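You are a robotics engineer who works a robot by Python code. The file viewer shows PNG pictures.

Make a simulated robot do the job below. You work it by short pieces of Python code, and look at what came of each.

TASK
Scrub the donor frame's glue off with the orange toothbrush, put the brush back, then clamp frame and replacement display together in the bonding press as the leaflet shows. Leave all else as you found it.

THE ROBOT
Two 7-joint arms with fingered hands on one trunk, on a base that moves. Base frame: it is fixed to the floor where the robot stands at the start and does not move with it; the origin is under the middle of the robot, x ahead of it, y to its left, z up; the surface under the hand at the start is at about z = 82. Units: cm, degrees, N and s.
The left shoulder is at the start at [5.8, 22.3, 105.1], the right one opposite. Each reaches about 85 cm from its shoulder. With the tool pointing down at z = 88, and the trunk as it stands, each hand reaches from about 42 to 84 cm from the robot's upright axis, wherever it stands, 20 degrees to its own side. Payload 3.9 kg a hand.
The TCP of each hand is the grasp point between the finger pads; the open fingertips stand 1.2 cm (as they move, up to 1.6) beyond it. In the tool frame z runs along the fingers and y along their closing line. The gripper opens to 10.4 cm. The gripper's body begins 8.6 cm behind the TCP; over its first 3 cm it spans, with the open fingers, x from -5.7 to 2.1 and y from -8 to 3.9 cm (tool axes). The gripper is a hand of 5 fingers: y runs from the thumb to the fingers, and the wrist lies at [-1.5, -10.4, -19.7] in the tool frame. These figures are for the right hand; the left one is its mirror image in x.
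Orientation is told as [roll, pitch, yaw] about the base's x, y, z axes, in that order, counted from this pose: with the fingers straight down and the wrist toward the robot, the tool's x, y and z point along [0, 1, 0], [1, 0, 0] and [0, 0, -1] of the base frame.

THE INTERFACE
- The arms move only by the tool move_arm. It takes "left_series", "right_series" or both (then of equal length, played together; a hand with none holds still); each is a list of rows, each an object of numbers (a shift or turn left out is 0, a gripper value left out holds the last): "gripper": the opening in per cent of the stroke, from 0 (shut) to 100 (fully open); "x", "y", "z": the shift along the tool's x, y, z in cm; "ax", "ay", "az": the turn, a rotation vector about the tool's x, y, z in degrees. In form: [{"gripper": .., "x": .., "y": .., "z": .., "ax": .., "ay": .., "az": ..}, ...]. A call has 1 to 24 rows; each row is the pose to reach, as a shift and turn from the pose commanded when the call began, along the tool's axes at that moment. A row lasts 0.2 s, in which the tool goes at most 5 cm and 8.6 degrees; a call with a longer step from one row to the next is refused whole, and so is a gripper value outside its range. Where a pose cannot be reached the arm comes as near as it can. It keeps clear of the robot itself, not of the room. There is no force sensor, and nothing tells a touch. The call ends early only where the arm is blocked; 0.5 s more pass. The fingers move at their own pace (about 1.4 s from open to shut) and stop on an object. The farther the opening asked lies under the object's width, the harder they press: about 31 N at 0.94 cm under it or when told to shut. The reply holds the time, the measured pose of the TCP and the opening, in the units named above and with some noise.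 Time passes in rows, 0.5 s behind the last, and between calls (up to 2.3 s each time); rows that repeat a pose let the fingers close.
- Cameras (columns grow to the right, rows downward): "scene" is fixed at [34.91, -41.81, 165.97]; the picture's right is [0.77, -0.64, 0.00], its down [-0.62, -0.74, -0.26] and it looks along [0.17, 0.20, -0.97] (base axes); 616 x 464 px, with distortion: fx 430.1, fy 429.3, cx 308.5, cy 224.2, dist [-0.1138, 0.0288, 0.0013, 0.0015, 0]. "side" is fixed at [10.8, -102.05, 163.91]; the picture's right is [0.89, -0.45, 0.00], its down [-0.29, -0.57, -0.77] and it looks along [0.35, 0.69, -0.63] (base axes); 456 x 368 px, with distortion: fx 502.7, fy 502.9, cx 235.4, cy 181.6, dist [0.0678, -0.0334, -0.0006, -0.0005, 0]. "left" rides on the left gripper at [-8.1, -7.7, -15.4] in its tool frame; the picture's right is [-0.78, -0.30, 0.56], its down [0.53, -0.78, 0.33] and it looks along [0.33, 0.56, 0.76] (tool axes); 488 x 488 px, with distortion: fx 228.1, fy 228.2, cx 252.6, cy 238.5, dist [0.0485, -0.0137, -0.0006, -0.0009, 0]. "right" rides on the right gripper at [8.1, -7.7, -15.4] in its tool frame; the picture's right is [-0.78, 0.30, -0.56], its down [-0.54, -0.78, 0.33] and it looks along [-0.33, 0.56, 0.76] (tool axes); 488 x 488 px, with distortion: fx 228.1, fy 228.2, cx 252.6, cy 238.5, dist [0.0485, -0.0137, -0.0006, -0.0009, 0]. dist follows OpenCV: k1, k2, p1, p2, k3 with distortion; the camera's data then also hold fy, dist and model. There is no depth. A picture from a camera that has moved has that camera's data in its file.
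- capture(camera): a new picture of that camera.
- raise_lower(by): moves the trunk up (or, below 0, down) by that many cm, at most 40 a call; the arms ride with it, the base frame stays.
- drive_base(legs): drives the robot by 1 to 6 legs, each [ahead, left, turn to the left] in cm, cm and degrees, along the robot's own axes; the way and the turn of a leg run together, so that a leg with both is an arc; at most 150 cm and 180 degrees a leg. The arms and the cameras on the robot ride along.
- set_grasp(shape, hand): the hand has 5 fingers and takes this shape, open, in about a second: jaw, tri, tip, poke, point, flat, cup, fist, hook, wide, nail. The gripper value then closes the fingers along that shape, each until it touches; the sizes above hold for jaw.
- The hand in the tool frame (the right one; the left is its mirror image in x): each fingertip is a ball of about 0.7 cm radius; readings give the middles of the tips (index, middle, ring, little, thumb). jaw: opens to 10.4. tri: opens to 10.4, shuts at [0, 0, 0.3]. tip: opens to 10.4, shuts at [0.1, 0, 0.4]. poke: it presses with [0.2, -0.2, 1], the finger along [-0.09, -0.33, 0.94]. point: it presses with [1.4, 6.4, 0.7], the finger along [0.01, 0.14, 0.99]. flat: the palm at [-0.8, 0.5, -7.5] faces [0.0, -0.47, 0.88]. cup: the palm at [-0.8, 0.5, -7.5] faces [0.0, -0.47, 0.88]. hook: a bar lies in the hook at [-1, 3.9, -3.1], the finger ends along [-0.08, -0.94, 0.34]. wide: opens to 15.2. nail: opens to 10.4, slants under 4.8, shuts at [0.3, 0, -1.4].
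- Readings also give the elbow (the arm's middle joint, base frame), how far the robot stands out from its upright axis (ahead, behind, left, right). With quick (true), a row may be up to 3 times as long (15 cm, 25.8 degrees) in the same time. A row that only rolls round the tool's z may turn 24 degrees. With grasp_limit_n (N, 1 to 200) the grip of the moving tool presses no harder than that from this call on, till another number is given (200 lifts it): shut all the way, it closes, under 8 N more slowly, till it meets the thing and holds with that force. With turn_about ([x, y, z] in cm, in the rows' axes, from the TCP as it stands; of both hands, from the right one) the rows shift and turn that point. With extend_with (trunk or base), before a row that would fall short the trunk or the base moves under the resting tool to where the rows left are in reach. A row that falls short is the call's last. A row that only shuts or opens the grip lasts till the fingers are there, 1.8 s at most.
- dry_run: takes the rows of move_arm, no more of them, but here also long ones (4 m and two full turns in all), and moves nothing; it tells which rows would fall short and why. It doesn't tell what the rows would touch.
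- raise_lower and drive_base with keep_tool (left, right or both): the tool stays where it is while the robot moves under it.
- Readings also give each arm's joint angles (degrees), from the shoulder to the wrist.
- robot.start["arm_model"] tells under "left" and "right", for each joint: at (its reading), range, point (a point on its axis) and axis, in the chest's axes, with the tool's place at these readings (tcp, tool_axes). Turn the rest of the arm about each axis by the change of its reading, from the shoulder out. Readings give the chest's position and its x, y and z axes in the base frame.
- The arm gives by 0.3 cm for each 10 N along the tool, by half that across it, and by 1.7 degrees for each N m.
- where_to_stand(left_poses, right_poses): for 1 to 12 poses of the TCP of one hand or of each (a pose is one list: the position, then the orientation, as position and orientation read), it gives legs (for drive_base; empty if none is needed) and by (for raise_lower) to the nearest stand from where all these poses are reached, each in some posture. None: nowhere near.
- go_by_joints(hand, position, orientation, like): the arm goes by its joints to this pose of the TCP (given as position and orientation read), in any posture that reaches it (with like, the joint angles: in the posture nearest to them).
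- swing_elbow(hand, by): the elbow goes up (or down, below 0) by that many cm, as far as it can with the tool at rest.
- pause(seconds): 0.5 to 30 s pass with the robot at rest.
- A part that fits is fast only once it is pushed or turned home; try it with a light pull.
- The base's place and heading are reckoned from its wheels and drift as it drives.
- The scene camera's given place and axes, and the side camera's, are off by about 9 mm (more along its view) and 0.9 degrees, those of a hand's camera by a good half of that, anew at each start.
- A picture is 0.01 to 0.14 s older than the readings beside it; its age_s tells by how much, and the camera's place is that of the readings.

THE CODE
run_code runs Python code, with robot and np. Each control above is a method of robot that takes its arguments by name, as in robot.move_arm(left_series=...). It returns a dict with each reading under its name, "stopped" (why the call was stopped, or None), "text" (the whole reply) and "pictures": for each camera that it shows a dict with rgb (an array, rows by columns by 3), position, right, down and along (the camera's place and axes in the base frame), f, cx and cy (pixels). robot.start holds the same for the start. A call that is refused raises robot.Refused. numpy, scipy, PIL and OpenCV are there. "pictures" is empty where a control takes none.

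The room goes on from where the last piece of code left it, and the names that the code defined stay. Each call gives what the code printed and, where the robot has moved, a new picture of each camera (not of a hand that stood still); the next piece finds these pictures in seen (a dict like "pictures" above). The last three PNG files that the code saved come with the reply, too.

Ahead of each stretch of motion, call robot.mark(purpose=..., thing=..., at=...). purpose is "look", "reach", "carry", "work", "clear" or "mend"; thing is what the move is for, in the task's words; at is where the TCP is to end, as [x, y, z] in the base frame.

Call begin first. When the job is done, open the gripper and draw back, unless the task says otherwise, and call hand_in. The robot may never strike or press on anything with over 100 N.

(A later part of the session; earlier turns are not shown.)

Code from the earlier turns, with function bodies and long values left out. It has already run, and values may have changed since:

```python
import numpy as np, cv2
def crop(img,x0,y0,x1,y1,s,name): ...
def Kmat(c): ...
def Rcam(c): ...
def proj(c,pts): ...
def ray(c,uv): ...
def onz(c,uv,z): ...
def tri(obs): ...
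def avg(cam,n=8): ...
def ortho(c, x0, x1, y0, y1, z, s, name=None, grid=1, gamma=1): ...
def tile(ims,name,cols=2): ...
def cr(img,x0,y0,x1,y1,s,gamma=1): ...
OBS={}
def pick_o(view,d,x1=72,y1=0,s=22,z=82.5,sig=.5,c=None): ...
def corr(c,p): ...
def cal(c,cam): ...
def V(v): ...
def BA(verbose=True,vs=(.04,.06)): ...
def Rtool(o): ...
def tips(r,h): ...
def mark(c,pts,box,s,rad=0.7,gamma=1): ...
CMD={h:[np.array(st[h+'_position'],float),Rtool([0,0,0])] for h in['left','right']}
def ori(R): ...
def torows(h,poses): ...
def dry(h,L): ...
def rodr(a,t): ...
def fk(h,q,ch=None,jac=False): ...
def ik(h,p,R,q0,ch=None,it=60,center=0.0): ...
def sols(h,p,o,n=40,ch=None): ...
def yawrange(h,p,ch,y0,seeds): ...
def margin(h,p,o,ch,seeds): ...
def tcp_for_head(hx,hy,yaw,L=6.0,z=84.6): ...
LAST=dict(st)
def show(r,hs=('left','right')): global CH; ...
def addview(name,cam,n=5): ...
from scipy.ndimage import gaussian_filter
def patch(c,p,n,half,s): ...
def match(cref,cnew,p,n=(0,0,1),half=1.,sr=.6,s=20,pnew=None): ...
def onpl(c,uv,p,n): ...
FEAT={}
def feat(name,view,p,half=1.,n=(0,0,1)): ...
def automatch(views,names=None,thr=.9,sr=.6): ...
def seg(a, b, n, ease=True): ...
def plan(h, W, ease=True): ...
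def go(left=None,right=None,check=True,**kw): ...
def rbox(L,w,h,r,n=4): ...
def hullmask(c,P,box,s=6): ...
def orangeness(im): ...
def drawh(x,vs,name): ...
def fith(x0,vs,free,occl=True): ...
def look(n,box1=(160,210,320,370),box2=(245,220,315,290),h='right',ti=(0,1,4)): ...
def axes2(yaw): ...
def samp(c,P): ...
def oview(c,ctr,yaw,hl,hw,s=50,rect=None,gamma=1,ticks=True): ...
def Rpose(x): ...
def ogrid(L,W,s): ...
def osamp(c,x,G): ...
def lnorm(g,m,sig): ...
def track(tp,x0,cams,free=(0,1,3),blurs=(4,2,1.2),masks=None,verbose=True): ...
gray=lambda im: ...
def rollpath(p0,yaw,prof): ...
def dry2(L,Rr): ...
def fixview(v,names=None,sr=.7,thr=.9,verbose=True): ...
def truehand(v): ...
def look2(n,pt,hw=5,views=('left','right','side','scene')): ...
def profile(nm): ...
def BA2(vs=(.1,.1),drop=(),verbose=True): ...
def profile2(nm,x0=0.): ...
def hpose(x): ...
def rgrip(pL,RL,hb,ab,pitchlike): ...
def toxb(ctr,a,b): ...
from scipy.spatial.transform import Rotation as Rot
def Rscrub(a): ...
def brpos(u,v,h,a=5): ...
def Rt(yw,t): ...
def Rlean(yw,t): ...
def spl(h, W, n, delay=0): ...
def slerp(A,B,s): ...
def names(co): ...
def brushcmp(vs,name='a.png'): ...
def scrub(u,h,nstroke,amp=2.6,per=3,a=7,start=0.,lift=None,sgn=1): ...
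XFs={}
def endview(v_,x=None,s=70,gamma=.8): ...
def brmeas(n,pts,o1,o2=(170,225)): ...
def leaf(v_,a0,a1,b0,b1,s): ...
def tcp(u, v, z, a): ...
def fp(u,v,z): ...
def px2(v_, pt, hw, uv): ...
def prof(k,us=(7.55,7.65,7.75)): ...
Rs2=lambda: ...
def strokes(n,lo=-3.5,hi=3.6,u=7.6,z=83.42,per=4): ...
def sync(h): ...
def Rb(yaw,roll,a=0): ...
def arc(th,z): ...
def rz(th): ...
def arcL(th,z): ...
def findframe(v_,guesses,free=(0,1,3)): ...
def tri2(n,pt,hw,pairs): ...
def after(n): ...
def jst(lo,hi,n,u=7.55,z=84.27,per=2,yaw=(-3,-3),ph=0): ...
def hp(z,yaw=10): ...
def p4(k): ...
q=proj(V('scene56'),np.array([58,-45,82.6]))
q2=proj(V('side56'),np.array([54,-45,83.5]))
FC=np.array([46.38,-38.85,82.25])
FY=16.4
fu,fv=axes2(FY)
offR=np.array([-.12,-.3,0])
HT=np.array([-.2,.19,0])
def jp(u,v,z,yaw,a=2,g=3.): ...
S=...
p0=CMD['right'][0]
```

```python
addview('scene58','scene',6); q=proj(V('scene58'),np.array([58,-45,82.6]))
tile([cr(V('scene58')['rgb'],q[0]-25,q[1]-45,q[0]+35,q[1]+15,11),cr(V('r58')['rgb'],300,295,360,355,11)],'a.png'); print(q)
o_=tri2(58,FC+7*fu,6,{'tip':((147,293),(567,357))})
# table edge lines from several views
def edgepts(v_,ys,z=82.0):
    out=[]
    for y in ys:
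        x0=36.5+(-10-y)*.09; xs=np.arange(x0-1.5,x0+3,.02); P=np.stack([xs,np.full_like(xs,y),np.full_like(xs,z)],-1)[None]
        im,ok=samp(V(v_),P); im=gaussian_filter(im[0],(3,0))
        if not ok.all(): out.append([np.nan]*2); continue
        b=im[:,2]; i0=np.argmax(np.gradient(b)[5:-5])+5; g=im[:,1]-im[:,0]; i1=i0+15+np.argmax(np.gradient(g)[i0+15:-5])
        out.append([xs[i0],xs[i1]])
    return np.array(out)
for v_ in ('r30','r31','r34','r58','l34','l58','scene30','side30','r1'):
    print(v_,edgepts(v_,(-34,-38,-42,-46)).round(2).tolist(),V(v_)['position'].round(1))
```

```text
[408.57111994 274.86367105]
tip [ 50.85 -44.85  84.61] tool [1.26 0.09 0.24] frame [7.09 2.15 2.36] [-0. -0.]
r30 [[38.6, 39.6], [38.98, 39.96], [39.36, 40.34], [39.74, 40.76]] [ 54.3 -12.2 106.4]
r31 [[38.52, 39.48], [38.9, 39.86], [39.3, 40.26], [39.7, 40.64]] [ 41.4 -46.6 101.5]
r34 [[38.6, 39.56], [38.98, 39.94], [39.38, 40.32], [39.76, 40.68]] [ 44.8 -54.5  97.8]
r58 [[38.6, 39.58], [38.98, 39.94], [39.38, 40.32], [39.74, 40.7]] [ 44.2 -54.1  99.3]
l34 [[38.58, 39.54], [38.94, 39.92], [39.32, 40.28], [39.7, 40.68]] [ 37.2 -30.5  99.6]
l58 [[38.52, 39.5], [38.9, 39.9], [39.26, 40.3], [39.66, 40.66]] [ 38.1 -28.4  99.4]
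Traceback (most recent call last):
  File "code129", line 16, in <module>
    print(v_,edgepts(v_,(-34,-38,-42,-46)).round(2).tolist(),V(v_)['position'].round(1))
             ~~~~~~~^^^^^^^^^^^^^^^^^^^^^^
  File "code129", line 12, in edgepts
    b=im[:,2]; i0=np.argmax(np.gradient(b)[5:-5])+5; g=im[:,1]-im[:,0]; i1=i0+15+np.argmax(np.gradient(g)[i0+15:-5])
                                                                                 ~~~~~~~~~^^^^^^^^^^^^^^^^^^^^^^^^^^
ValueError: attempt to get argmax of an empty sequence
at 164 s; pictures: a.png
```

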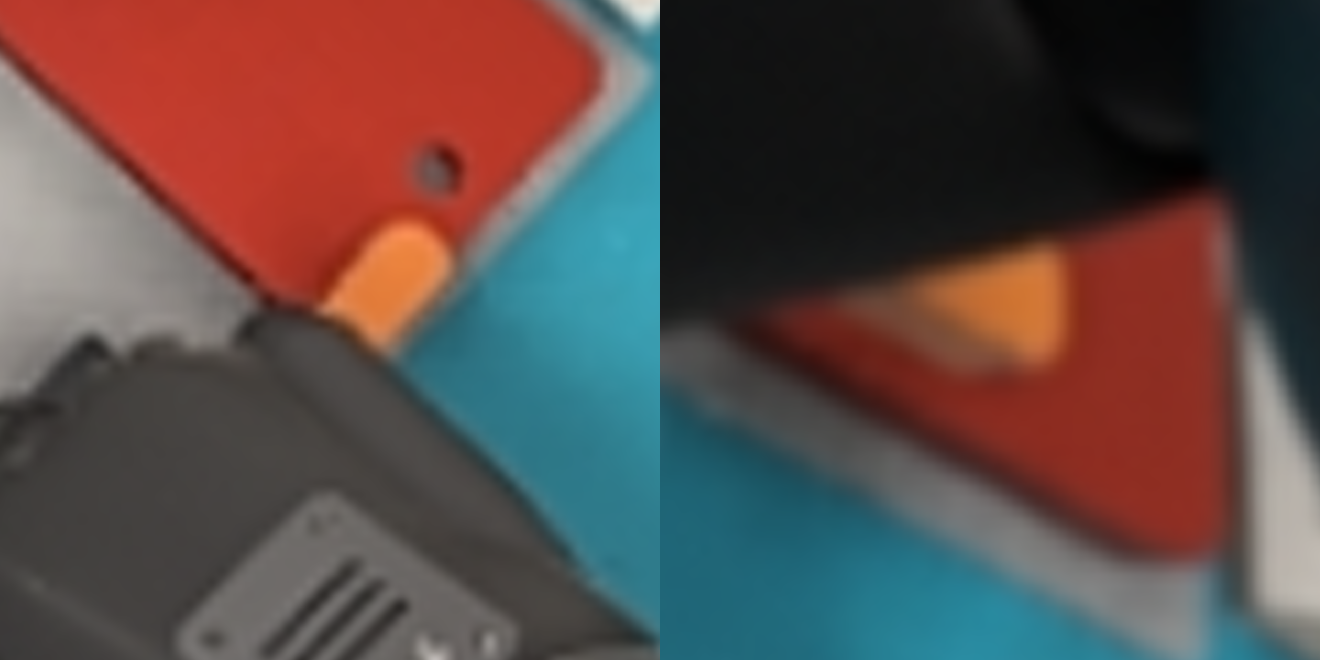

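```python
pR,RR=truehand('r58')
p,e=tri([(V('scene58'),np.array((428,230))/11+q-[25,45]),(V('r58'),np.array((400,300))/11+[300,295])]); print(p.round(2),((p-pR)@RR).round(2),e)
```

```text
[ 62.66 -43.23  84.8 ] [-10.63   0.85   0.51] [array([0.2, 0. ]), array([-0.2, -0.3])]
at 164 s; pictures: none, as the robot has not moved
```

```python
RB=Rtool([0,0,1.9])@Rot.from_euler('y',-2,degrees=True).as_matrix()@Rot.from_euler('x',-1.5,degrees=True).as_matrix()
RL_=CMD['left'][1]; RP=Rtool([0,0,-45])
SL=spl('left',[([43.9,-34.5,86.5],RL_,None),([44.2,-29,91.5],slerp(RL_,RP,.25),None),([47,4,91],RP,50)],15)
RR_=CMD['right'][1]
SR=spl('right',[([53.2,-41.5,86.3],slerp(RR_,RB,.3),None),([55.0,-34.5,86.0],slerp(RR_,RB,.88),None),([55.23,-33.35,84.6],RB,None)],16,delay=4)
robot.mark(purpose='carry',thing='orange toothbrush',at=[55.2,-33.4,84.6])
r=go(left=SL,right=SR)
look2(59,np.array([55.8,-37,83.5]),8,('left','right','side','scene'))
for v_ in ('l59','r59'):
    fixview(v_); print(truehand(v_)[0].round(2),ori(truehand(v_)[1]).round(1))
findframe('r59',[XFs['last']])
```

```text
t 169.3 stopped None base [0.37, -0.23, 0.1] chest [1.86, -0.18, 105.81]
left [47.08, 4.16, 90.93] [-0.1, -0.1, -45.1] cmd [47.  4. 91.] [  0.   0. -45.] w 5.08 q [110.  40. -92. 117.  78. -60.  38.]
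   tips [[-0.92, 3.33, 0.38], [0.89, 3.26, 0.39], [2.54, -0.73, -5.49], [3.75, -0.83, -6.17], [0.02, -3.38, 0.29]]
right [55.26, -33.37, 84.78] [-2.0, -1.8, 1.8] cmd [ 55.23 -33.35  84.6 ] [-2.  -1.5  2. ] w 0.8 q [ 79.  67. -66. 108.  58. -67.  40.]
   tips [[0.83, 1.02, 0.37], [-0.93, 1.13, 0.35], [-2.51, -0.42, -6.49], [-3.77, -0.52, -7.0], [0.13, -1.17, 0.33]]
l59 18 rms 0.34 [-0.01  0.02  0.09  0.03  0.04  0.11] ['dot', 'gt', 'C', 'trayNL', 'END', 'MER', 'L6', 'L2x', 'Lp2', 'Lp3', 'L5', 'Lp6', 'Lp7', 'n1b', 'brNL', 'tabC', 'Lp1', 'L2']
[47.15  4.18 90.86] [ -0.1  -0.1 -45. ]
r59 13 rms 1.37 [-0.05  0.04 -0.02  0.07 -0.01  0.  ] ['trayNR', 'LF', 'LE', 'Lp1', 'Lp2', 'Lp4', 'hL2', 'n1b', 'n2b', 'pc1', 'pc2', 'pp1', 'prc']
[ 55.18 -33.36  84.75] [-2.  -1.8  1.8]
r59 frame [ 46.44 -38.24  82.27  16.78   0.     0.  ] 0.73
at 169 s; pictures: scene, right, left, side, a.png
```

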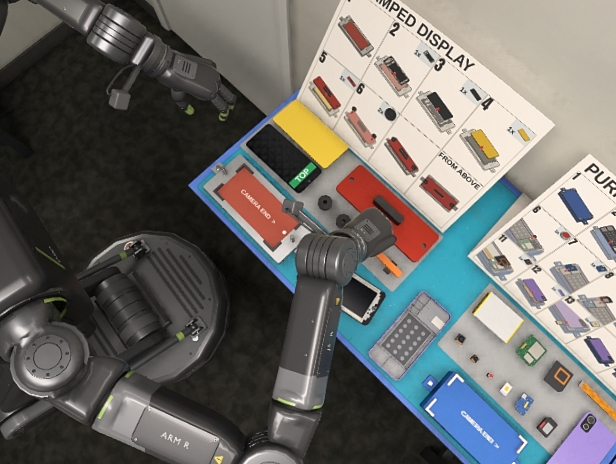

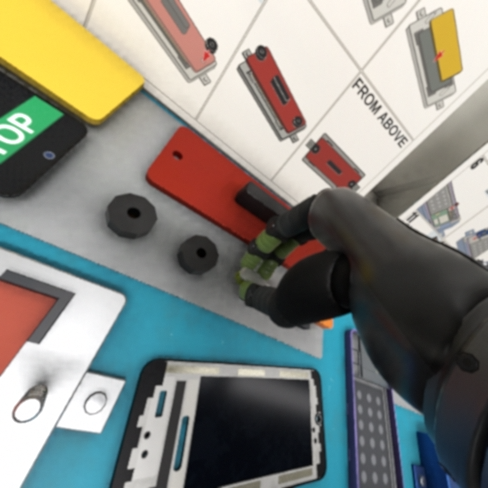

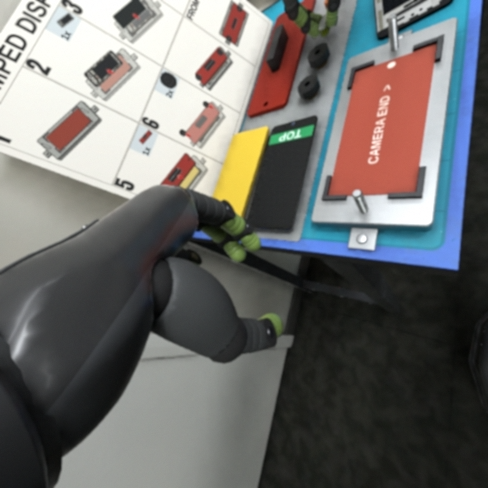

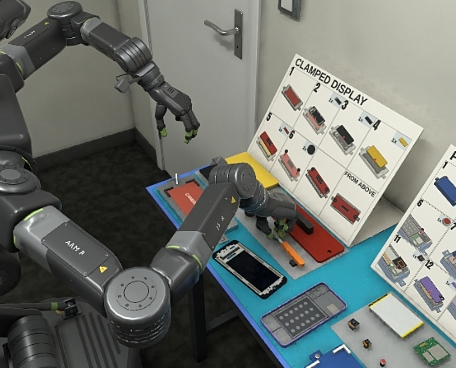

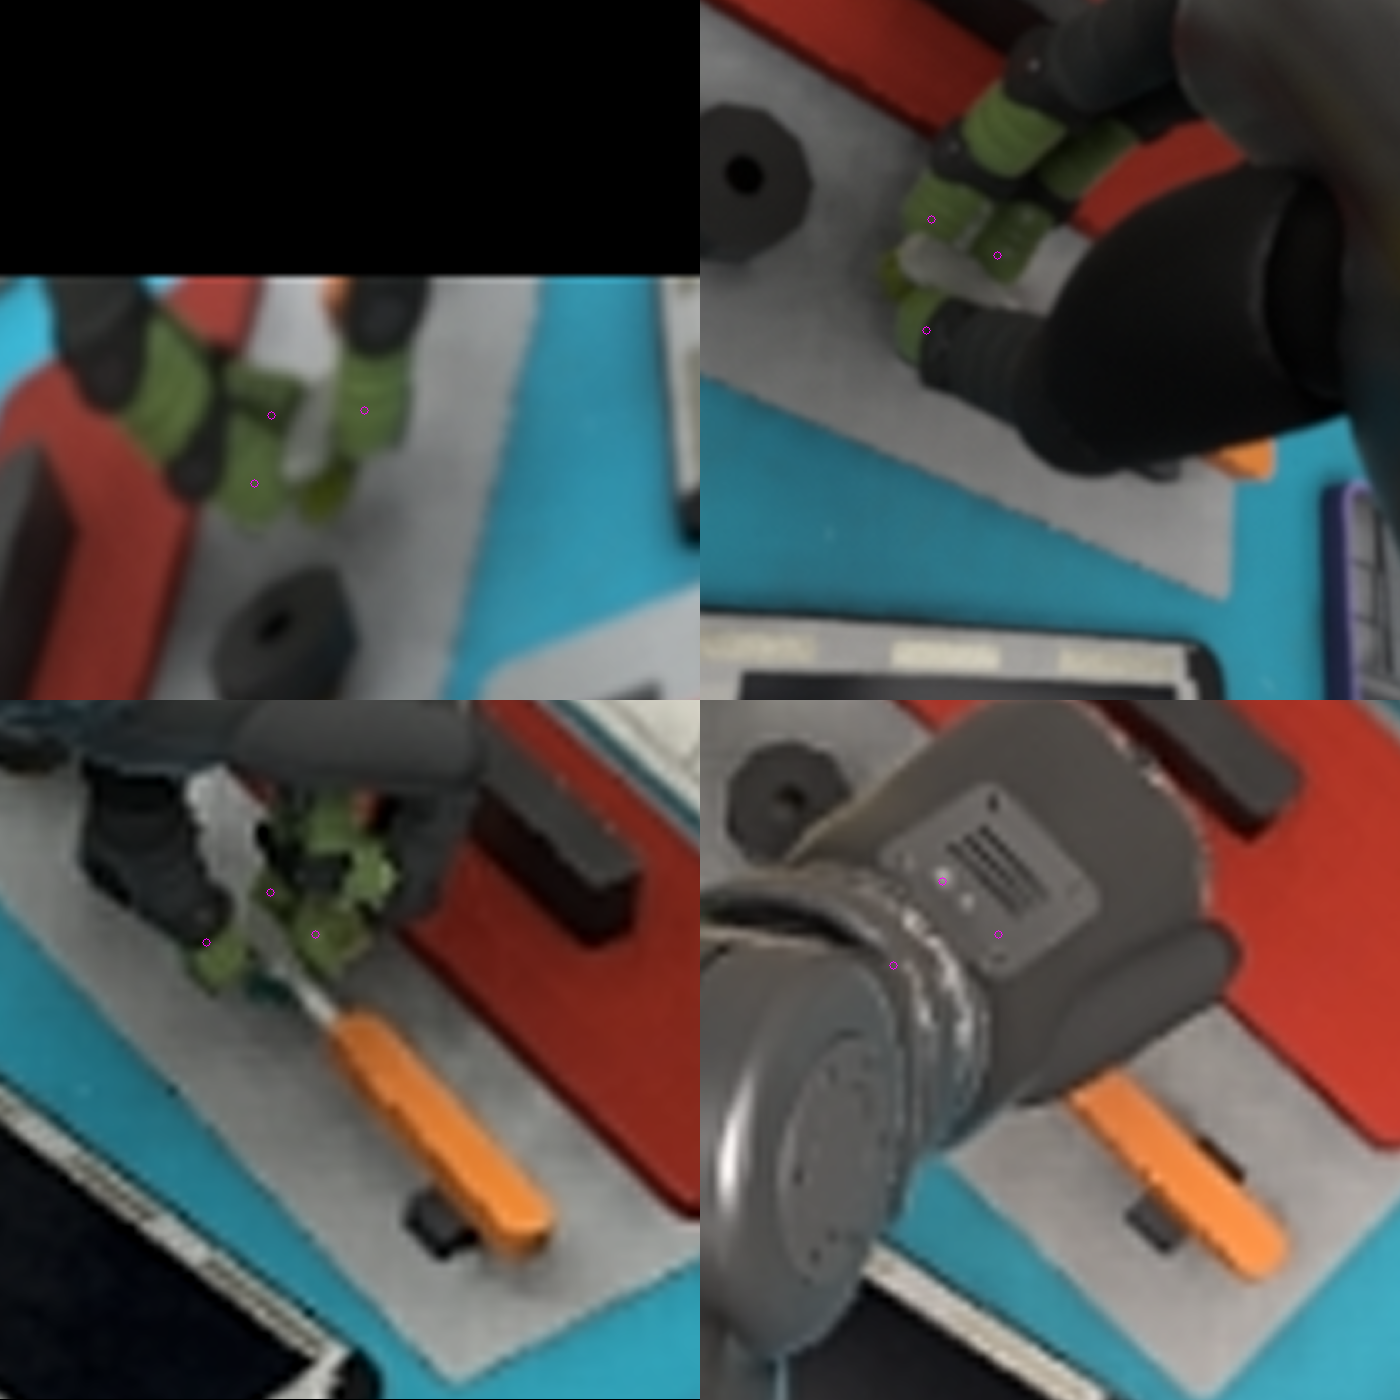

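```python
robot.mark(purpose='carry',thing='orange toothbrush',at=[55.2,-33.4,83.6])
r=go(right=plan('right',[([55.2,-33.38,84.0],None,None,1),([55.2,-33.38,83.62],None,None,1),(None,None,None,1),(None,None,22,1)],ease=False))
robot.mark(purpose='clear',thing='orange toothbrush',at=[54.5,-33.6,87.5])
r=go(right=plan('right',[([55.2,-33.38,85.5],None,24,1),([53.5,-33.8,87.5],Rtool([0,0,6]),45,2)],ease=False))
look2(60,np.array([55.8,-37,83.5]),8,('right','side','scene'))
fixview('r60'); print(truehand('r60')[0].round(2),ori(truehand('r60')[1]).round(1))
findframe('r60',[XFs['last']]); findframe('r60',[XFs['last']],free=(0,1,2,3))
```

```text
t 171.3 stopped None base [0.37, -0.23, 0.1] chest [1.86, -0.18, 105.81]
right [55.23, -33.31, 83.56] [-2.2, -1.7, 2.0] cmd [ 55.2  -33.38  83.62] [-2.  -1.5  2. ] w 2.21 q [ 78.  67. -67. 108.  57. -66.  41.]
   tips [[0.9, 1.85, 0.44], [-0.79, 1.79, 0.41], [-2.51, -0.68, -5.7], [-3.53, -0.93, -6.26], [0.02, -1.92, 0.37]]
t 172.4 stopped None base [0.36, -0.24, 0.1] chest [1.84, -0.19, 105.81]
right [53.45, -33.66, 87.4] [-0.1, -0.2, 5.9] cmd [ 53.5 -33.8  87.5] [0. 0. 6.] w 4.4 q [ 81.  70. -64. 109.  67. -68.  33.]
   tips [[0.97, 2.99, 0.39], [-0.77, 2.98, 0.39], [-2.48, -0.75, -5.44], [-3.66, -0.88, -6.11], [-0.03, -3.08, 0.3]]
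r60 13 rms 1.10 [-0.02 -0.1   0.02  0.05  0.   -0.  ] ['LF', 'LE', 'Lp2', 'Lp4', 'pp1', 'pp2', 'hL2', 'n1b', 'n2b', 'pc1', 'pc2', 'prc', 'pp4']
[ 53.52 -33.6   87.4 ] [-0.1 -0.2  5.9]
r60 frame [ 46.43 -38.23  82.27  16.69   0.     0.  ] 0.83
r60 frame [ 46.43 -38.19  82.38  16.69   0.     0.  ] 0.84
at 172 s; pictures: scene, right, side, a.png
```

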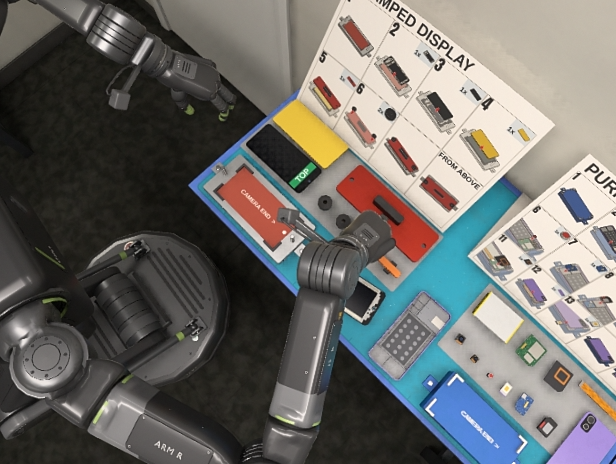

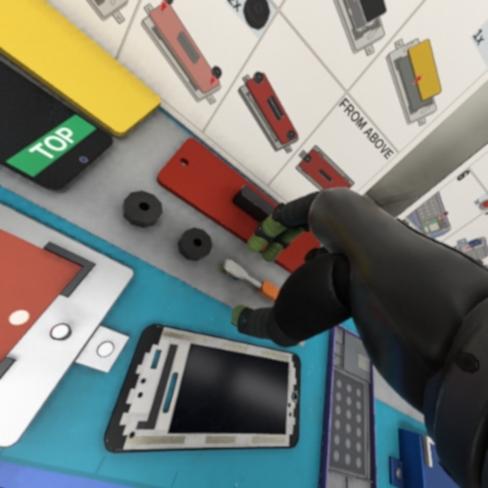

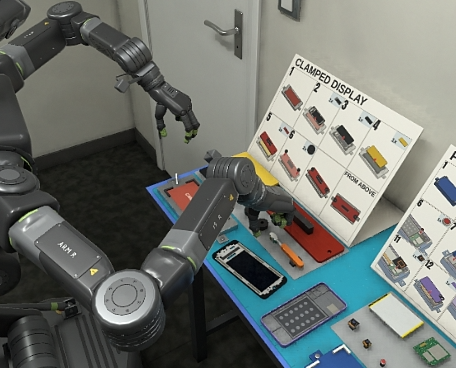

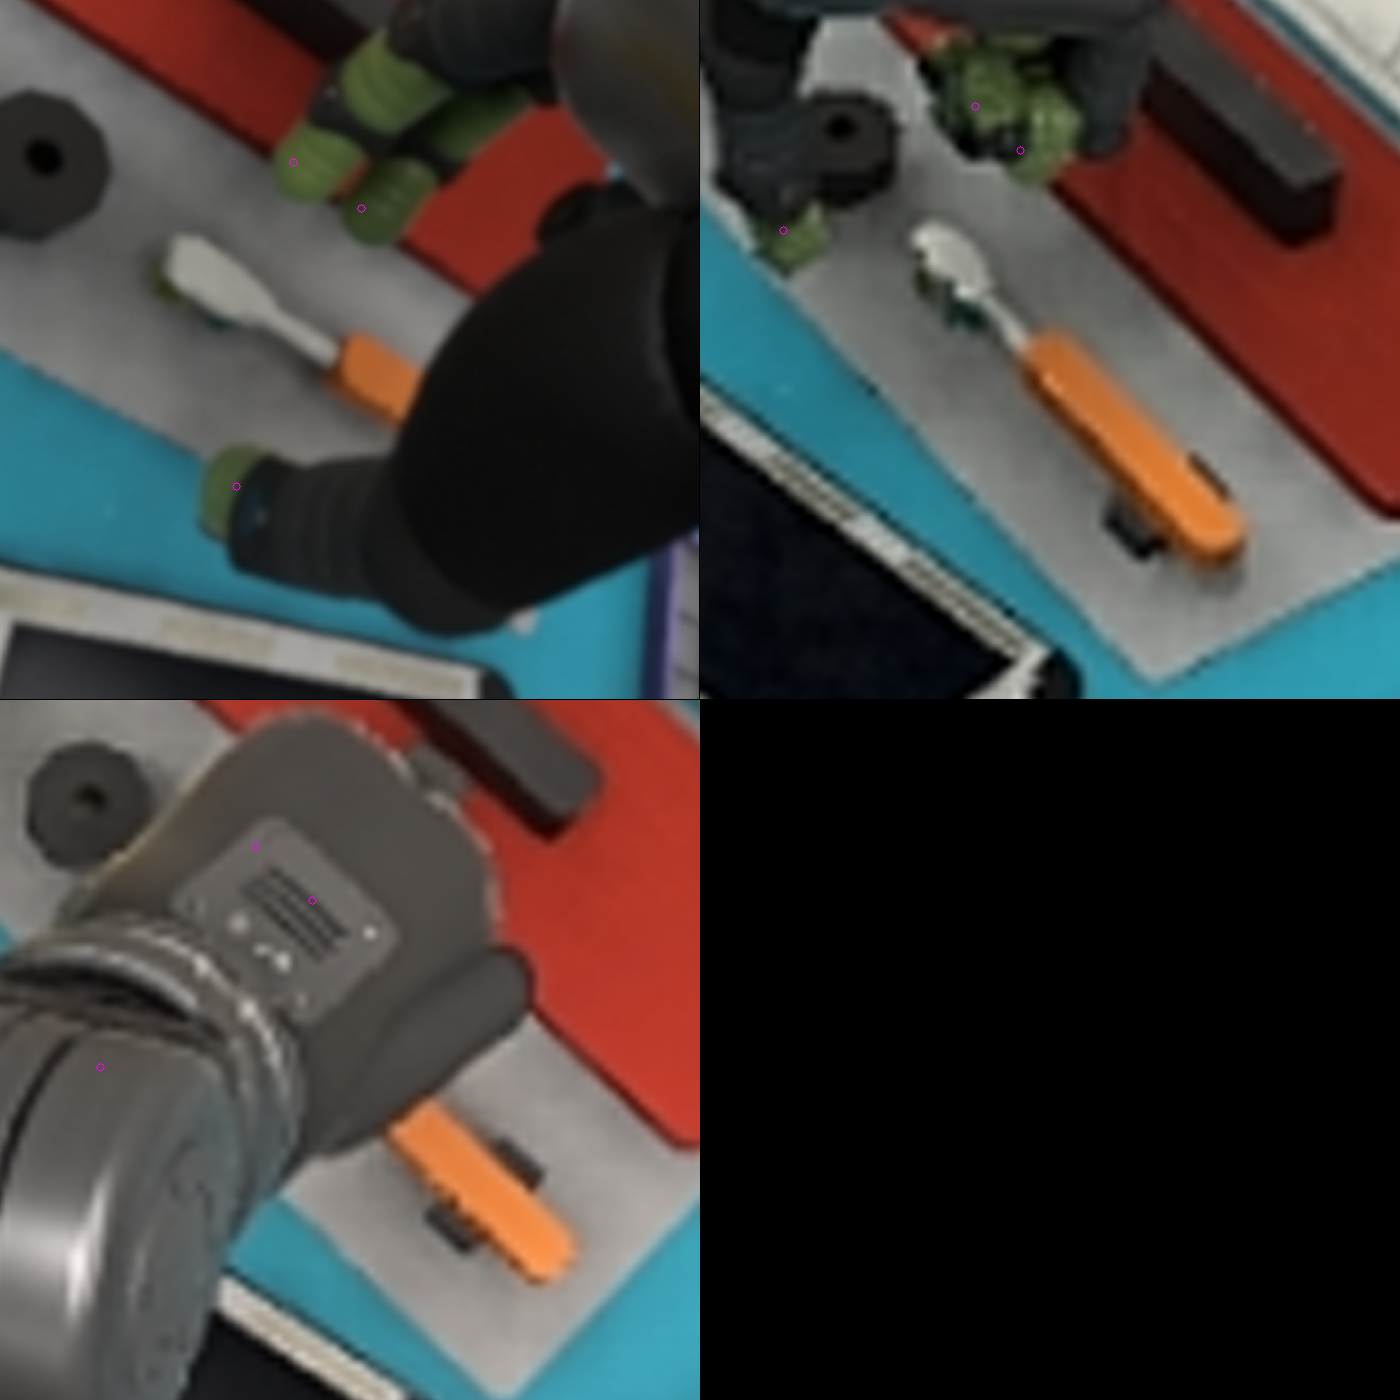

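```python
for k in ('pc1','pc2','prc'): FEAT.pop(k,None)
for k in list(OBS):
    if k[0] in ('pc1','pc2','prc'): OBS.pop(k)
fixview('r60'); fixview('r59'); findframe('r60',[XFs['last']],free=(0,1,2,3)); findframe('r59',[XFs['last']],free=(0,1,2,3))
NC=np.array([43.8,-15.2,83.5]); NY=5.4
tile([oview(V(k),NC,NY,12.5,6.5,52,rect=(16.4,7.47)) for k in ('l59','scene60')],'a.png',1)
tile([oview(V(k),NC,NY,12.5,6.5,52,rect=(16.4,7.47)) for k in ('r60','r30')],'b.png',1)
```

```text
r60 11 rms 0.64 [-0.03 -0.02  0.03 -0.04 -0.03  0.05] ['LF', 'LE', 'Lp2', 'Lp4', 'pp1', 'pp2', 'hL2', 'n1b', 'n2b', 'pp4', 'Lp1']
r59 10 rms 0.17 [-0.06  0.1  -0.04 -0.    0.01  0.06] ['trayNR', 'LF', 'LE', 'Lp1', 'Lp2', 'Lp4', 'hL2', 'n1b', 'n2b', 'pp1']
r60 frame [ 46.41 -38.23  82.35  16.76   0.     0.  ] 0.85
r59 frame [ 46.42 -38.22  82.36  16.87   0.     0.  ] 0.74
at 172 s; pictures: a.png, b.png
```

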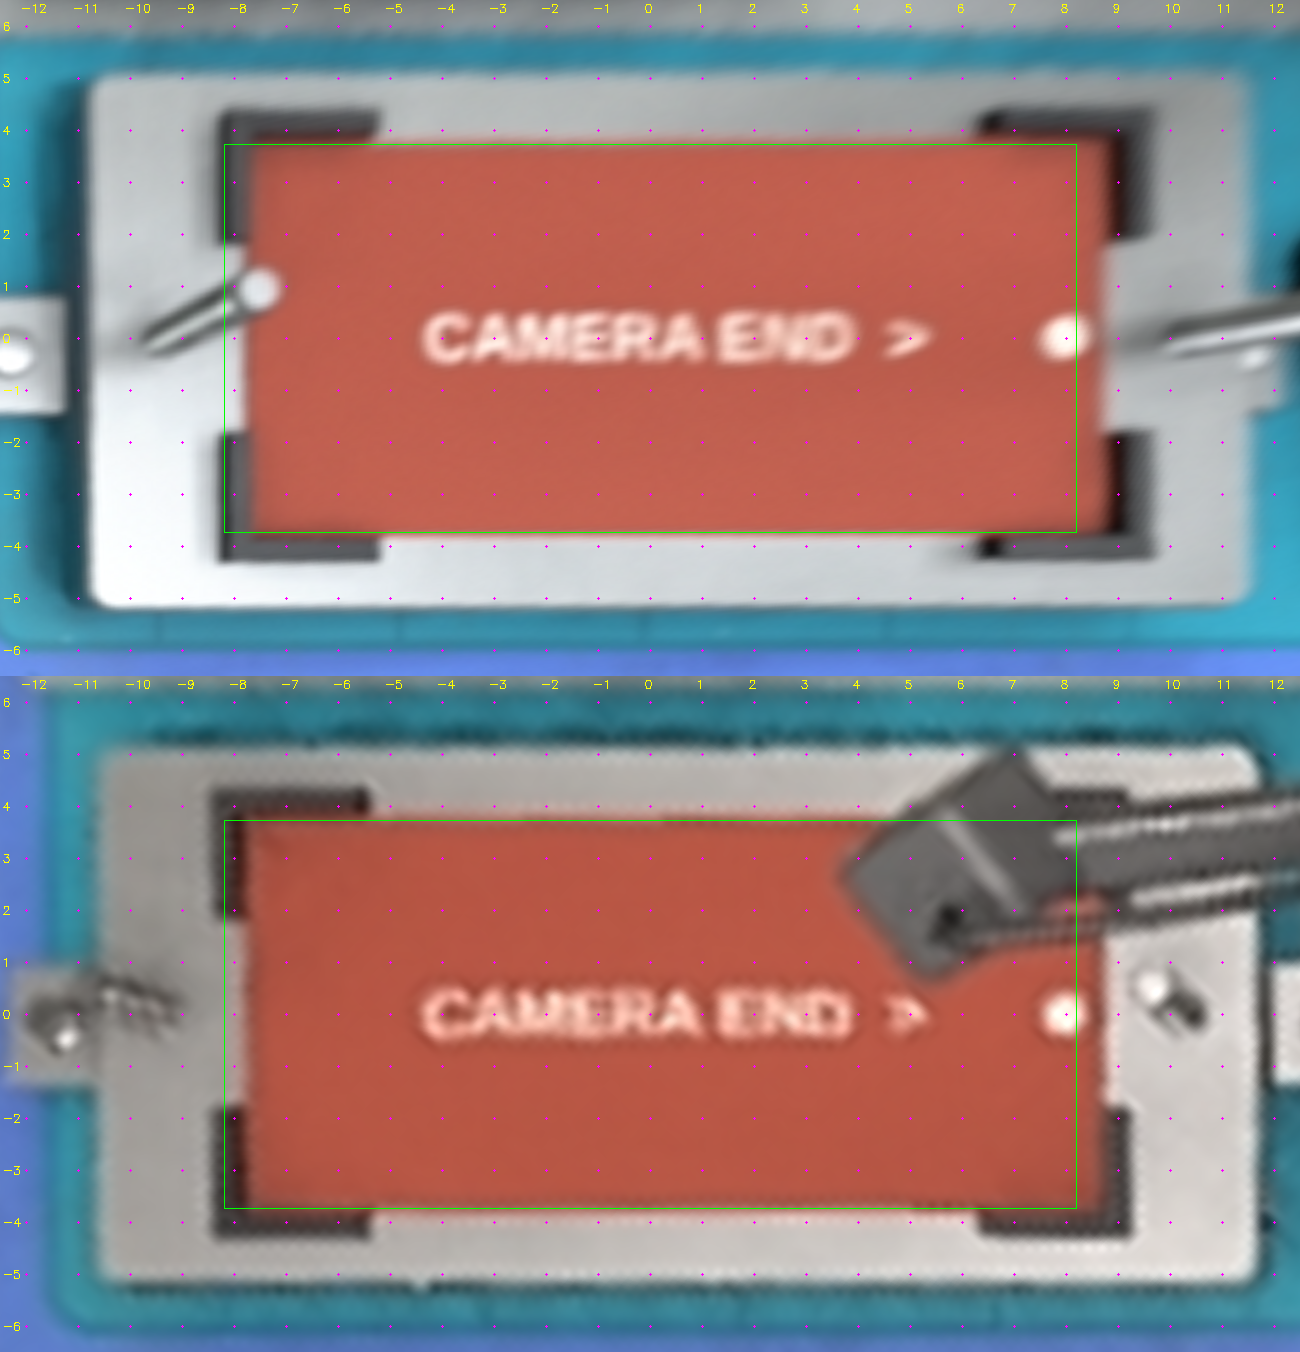

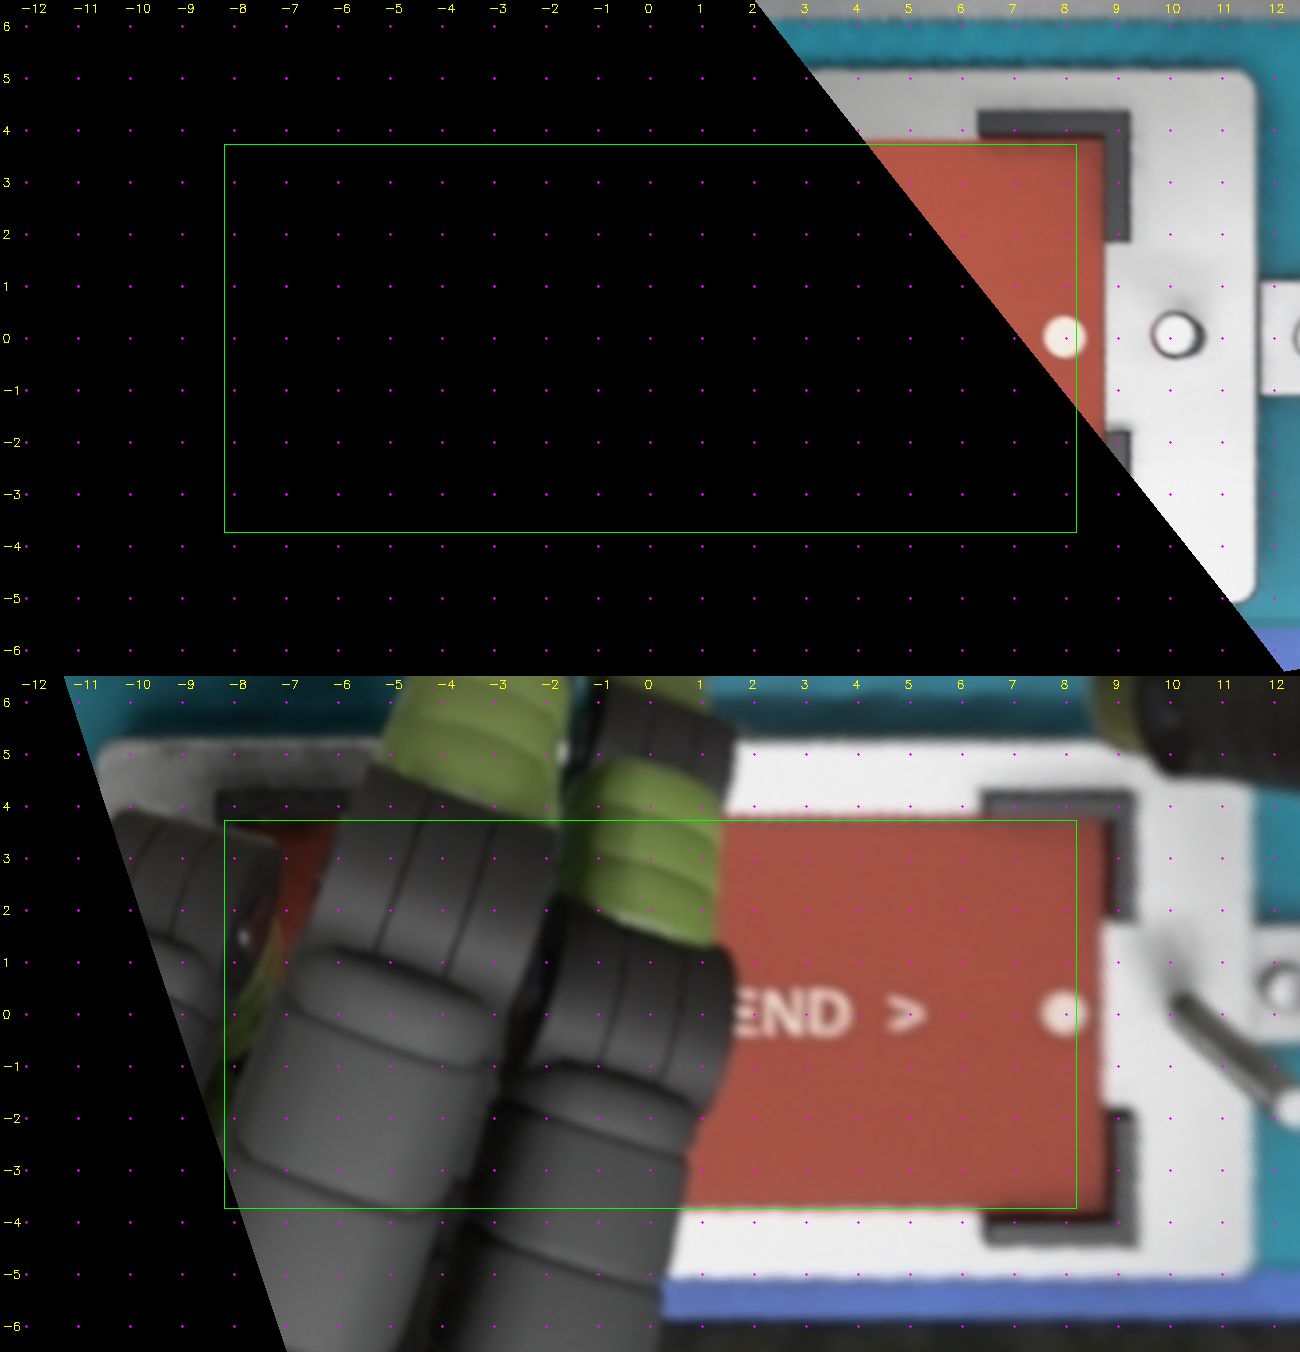

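```python
NC=np.array([43.87,-15.67,83.5]); NY=5.4; nu,nv=axes2(NY)
FC=np.array([46.42,-38.22,82.35]); FY=16.8; fu,fv=axes2(FY)
robot.mark(purpose='reach',thing='donor frame',at=fp(.3,0,83.3).round(1).tolist())
r=go(right=spl('right',[(fp(0,1,86.2),Rtool([0,0,15]),82),(fp(.3,0,83.9),Rtool([0,0,FY]),84)],7))
def lookR(n,pt,hw=8,fr=True,views=('right','side')):
    look2(n,pt,hw,views); 
    for cam in views:
        if cam in('left','right'):
            v_=cam[0]+str(n); fixview(v_); print(truehand(v_)[0].round(2),ori(truehand(v_)[1]).round(1))
    if fr:
        v_='r%d'%n; x_=findframe(v_,[XFs['last']]); p_,R_=truehand(v_); u,v=axes2(x_[3])
        T_=p_+np.array(LAST['right_fingertips'])[[0,1,4]]@R_.T
        print('tips in frame',np.c_[(T_-x_[:3])@u,(T_-x_[:3])@v,T_[:,2]].round(2).tolist())
XFs['last']=np.array([46.42,-38.22,82.35,16.8,0,0])
lookR(61,FC)
```

```text
t 174.3 stopped None base [0.37, -0.23, 0.1] chest [1.81, -0.22, 105.81]
right [46.59, -38.42, 83.92] [0.1, -0.2, 16.8] cmd [ 46.51 -38.51  83.9 ] [ 0.   0.  16.8] w 8.9 q [ 72.  87. -65. 115.  80. -52.  14.]
   tips [[0.91, 5.05, 0.37], [-0.8, 5.09, 0.34], [-2.48, -0.75, -5.44], [-3.66, -0.88, -6.11], [-0.13, -5.21, 0.27]]
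r61 12 rms 0.19 [-0.08  0.02 -0.05 -0.02  0.05  0.01] ['dot', 'LF', 'LE', 'Lp1', 'Lp2', 'pp1', 'tabR2', 'hL2', 'n1b', 'n2b', 'pp3', 'pp4']
[ 46.5  -38.36  83.9 ] [ 0.1 -0.2 16.8]
r61 frame [ 46.37 -38.26  82.35  16.82   0.     0.  ] 0.62
tips in frame [[-0.78, 5.15, 83.55], [0.93, 5.19, 83.58], [0.26, -5.11, 83.62]]
at 174 s; pictures: scene, right, side, a.png
```

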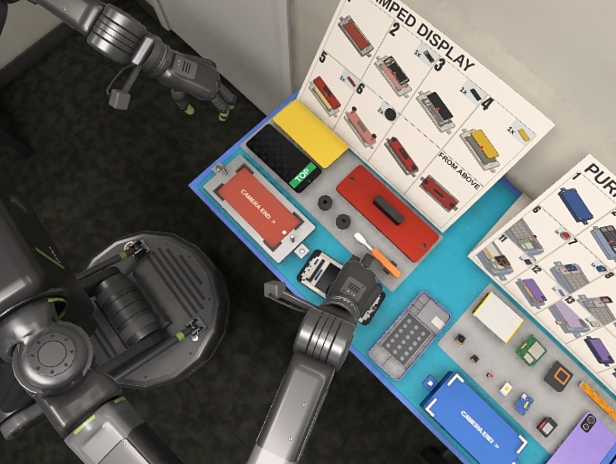

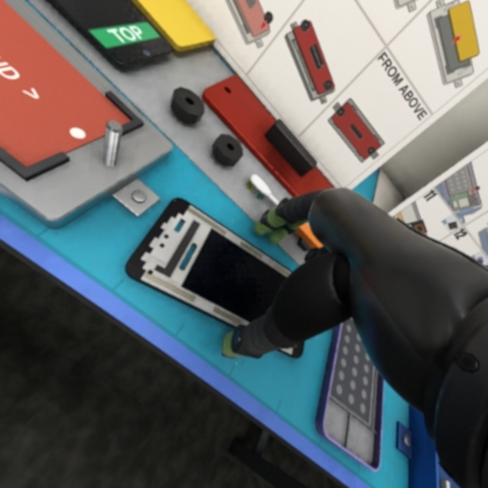

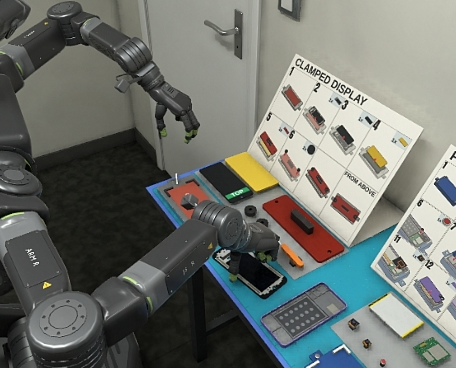

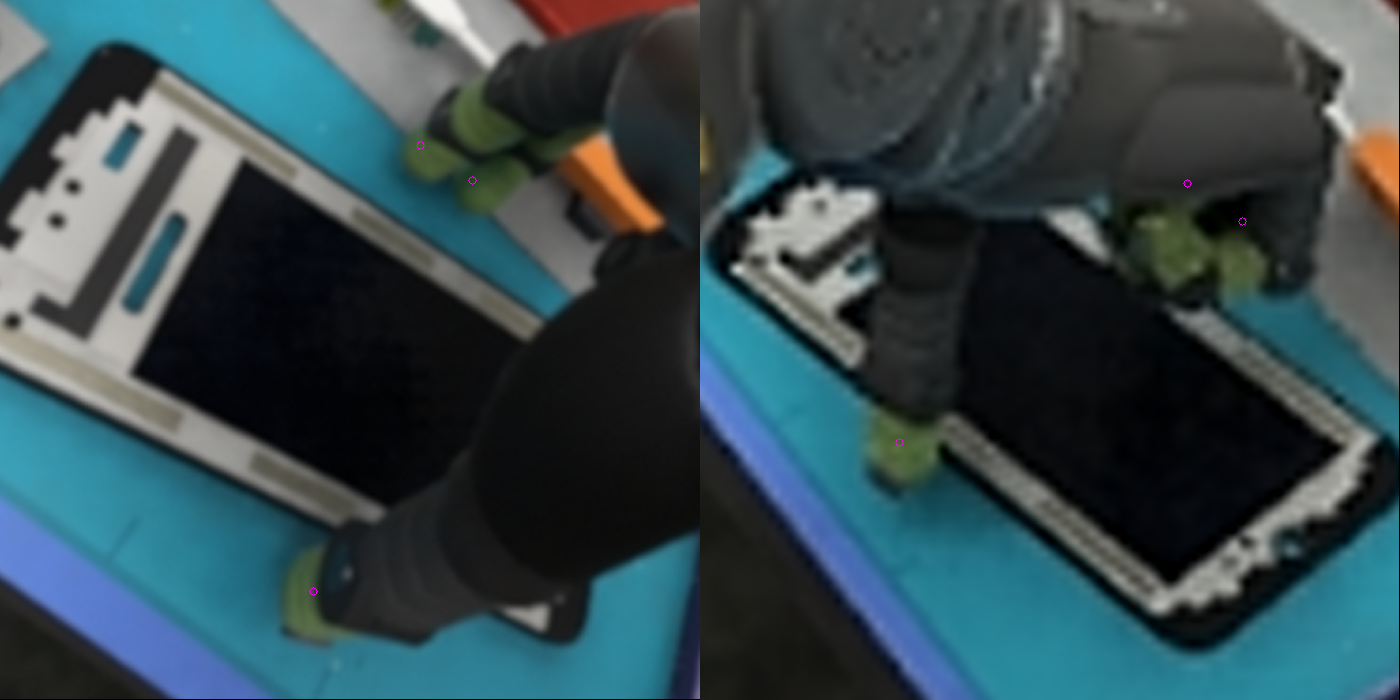

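```python
FC=np.array([46.38,-38.25,82.35])
p1=fp(.3,-.03,83.05)
r=go(right=plan('right',[(p1+[0,0,.35],None,76,1),(p1,None,73,1),(None,None,73,1)],ease=False))
lookR(62,FC,5)
```

```text
t 175.4 stopped None base [0.36, -0.24, 0.1] chest [1.74, -0.14, 105.74]
right [46.44, -38.42, 83.23] [0.0, -0.3, 16.8] cmd [ 46.44 -38.55  83.05] [ 0.   0.  16.8] w 7.16 q [ 71.  87. -65. 115.  79. -51.  14.]
   tips [[0.76, 4.09, 0.44], [-0.9, 4.01, 0.3], [-2.48, -0.71, -5.85], [-3.61, -0.79, -6.49], [0.0, -4.13, 0.39]]
r62 12 rms 0.20 [-0.09 -0.02 -0.01 -0.03  0.02  0.01] ['dot', 'LF', 'LE', 'Lp1', 'Lp2', 'pp1', 'tabR2', 'hL2', 'n1b', 'n2b', 'pp3', 'pp4']
[ 46.4  -38.33  83.2 ] [ 0.  -0.3 16.8]
r62 frame [ 46.34 -38.27  82.35  16.79   0.     0.  ] 0.6
tips in frame [[-0.69, 4.13, 82.78], [0.97, 4.05, 82.92], [0.08, -4.09, 82.79]]
at 175 s; pictures: scene, right, side, a.png
```

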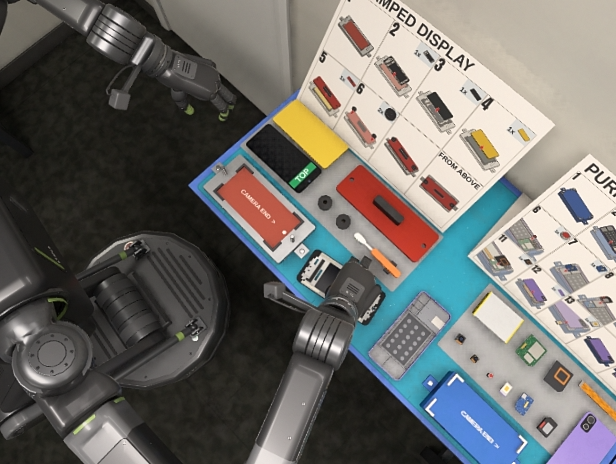

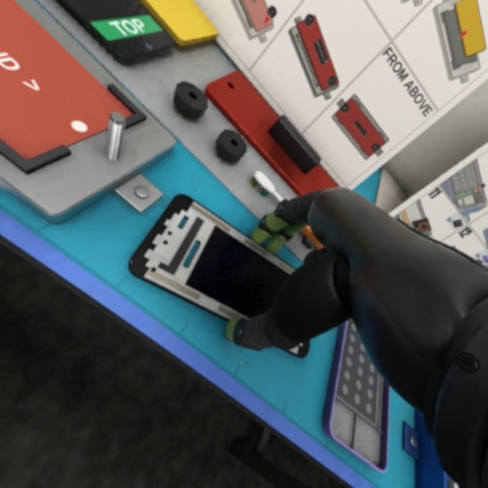

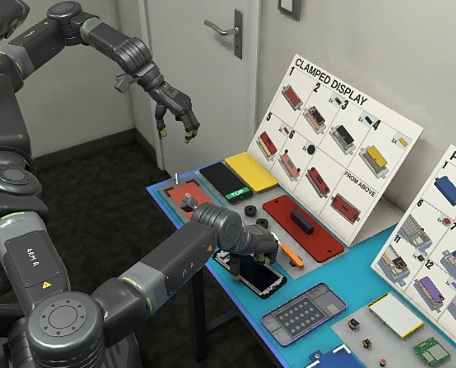

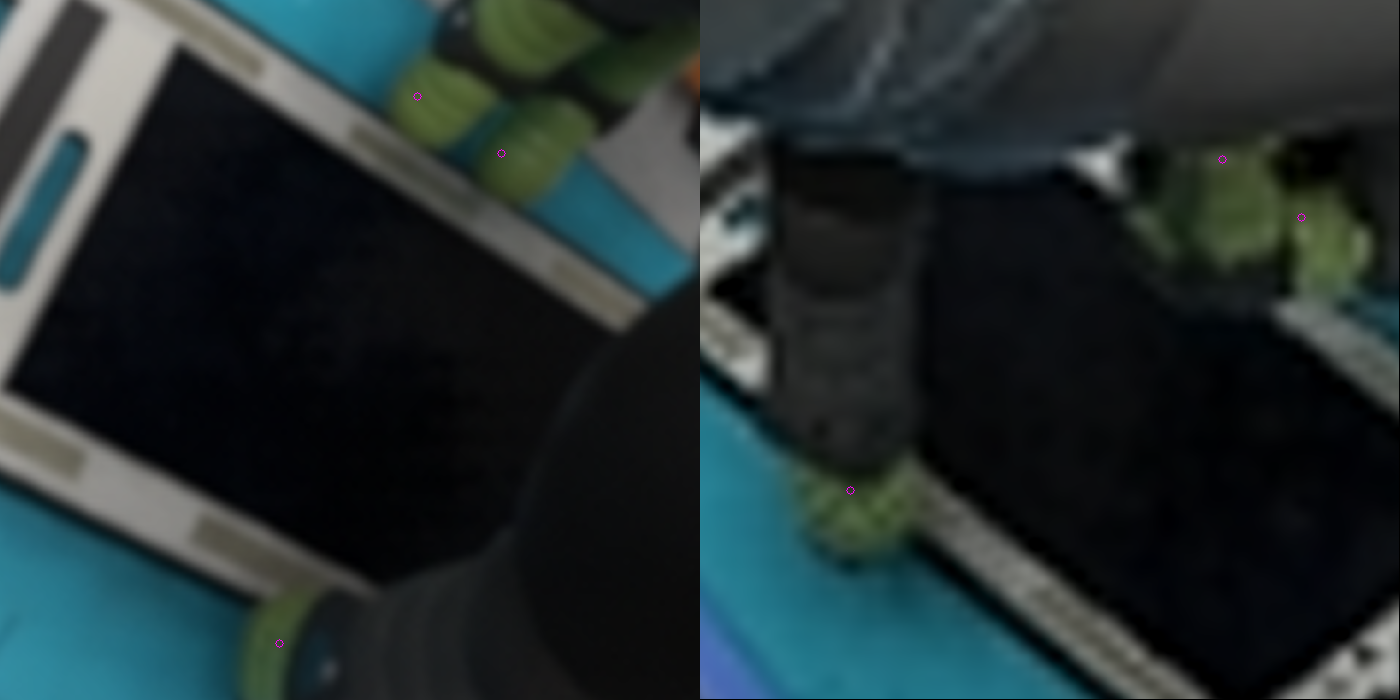

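```python
r=go(right=plan('right',[(None,None,64,1),(None,None,64,1)],ease=False),grasp_limit_n=5)
robot.mark(purpose='carry',thing='donor frame',at=(p1+[0,0,1]).round(1).tolist())
r=go(right=plan('right',[(p1+[0,0,.45],None,64,1),(p1+[0,0,1.0],None,64,1)],ease=False))
lookR(63,FC,8); findframe('r63',[XFs['last'],XFs['last']+[0,0,.8,0,0,0]],free=(0,1,2,3,4,5))
```

```text
t 176.4 stopped None base [0.37, -0.23, 0.1] chest [1.79, -0.15, 105.73]
right [46.48, -38.47, 83.15] [0.0, -0.3, 16.8] cmd [ 46.44 -38.55  83.05] [ 0.   0.  16.8] w 6.85 q [ 71.  87. -65. 115.  79. -51.  14.]
   tips [[0.94, 4.09, 0.44], [-0.96, 4.01, 0.36], [-2.48, -0.53, -6.22], [-3.68, -0.67, -6.82], [0.01, -4.33, 0.23]]
t 177.3 stopped None base [0.37, -0.23, 0.1] chest [1.99, 0.03, 105.87]
right [46.57, -38.38, 84.08] [0.1, -0.3, 16.7] cmd [ 46.44 -38.55  84.05] [ 0.   0.  16.8] w 6.38 q [ 72.  87. -64. 115.  80. -52.  14.]
   tips [[0.89, 4.07, 0.3], [-0.93, 4.01, 0.35], [-2.45, -0.7, -5.67], [-3.58, -0.84, -6.31], [-0.04, -3.86, 0.33]]
r63 12 rms 0.18 [ 0.06  0.04 -0.08 -0.01 -0.03  0.04] ['dot', 'LF', 'LE', 'Lp1', 'Lp2', 'pp1', 'tabR2', 'hL2', 'n1b', 'n2b', 'pp3', 'pp4']
[ 46.53 -38.44  84.17] [ 0.1 -0.3 16.7]
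r63 frame [ 46.29 -38.3   82.35  16.47   0.     0.  ] 0.61
tips in frame [[-0.7, 4.26, 83.89], [1.12, 4.21, 83.84], [0.27, -3.66, 83.82]]
r63 frame [ 46.27 -38.29  82.41  16.62  -1.4    0.27] 0.6
at 177 s; pictures: scene, right, side, a.png
```

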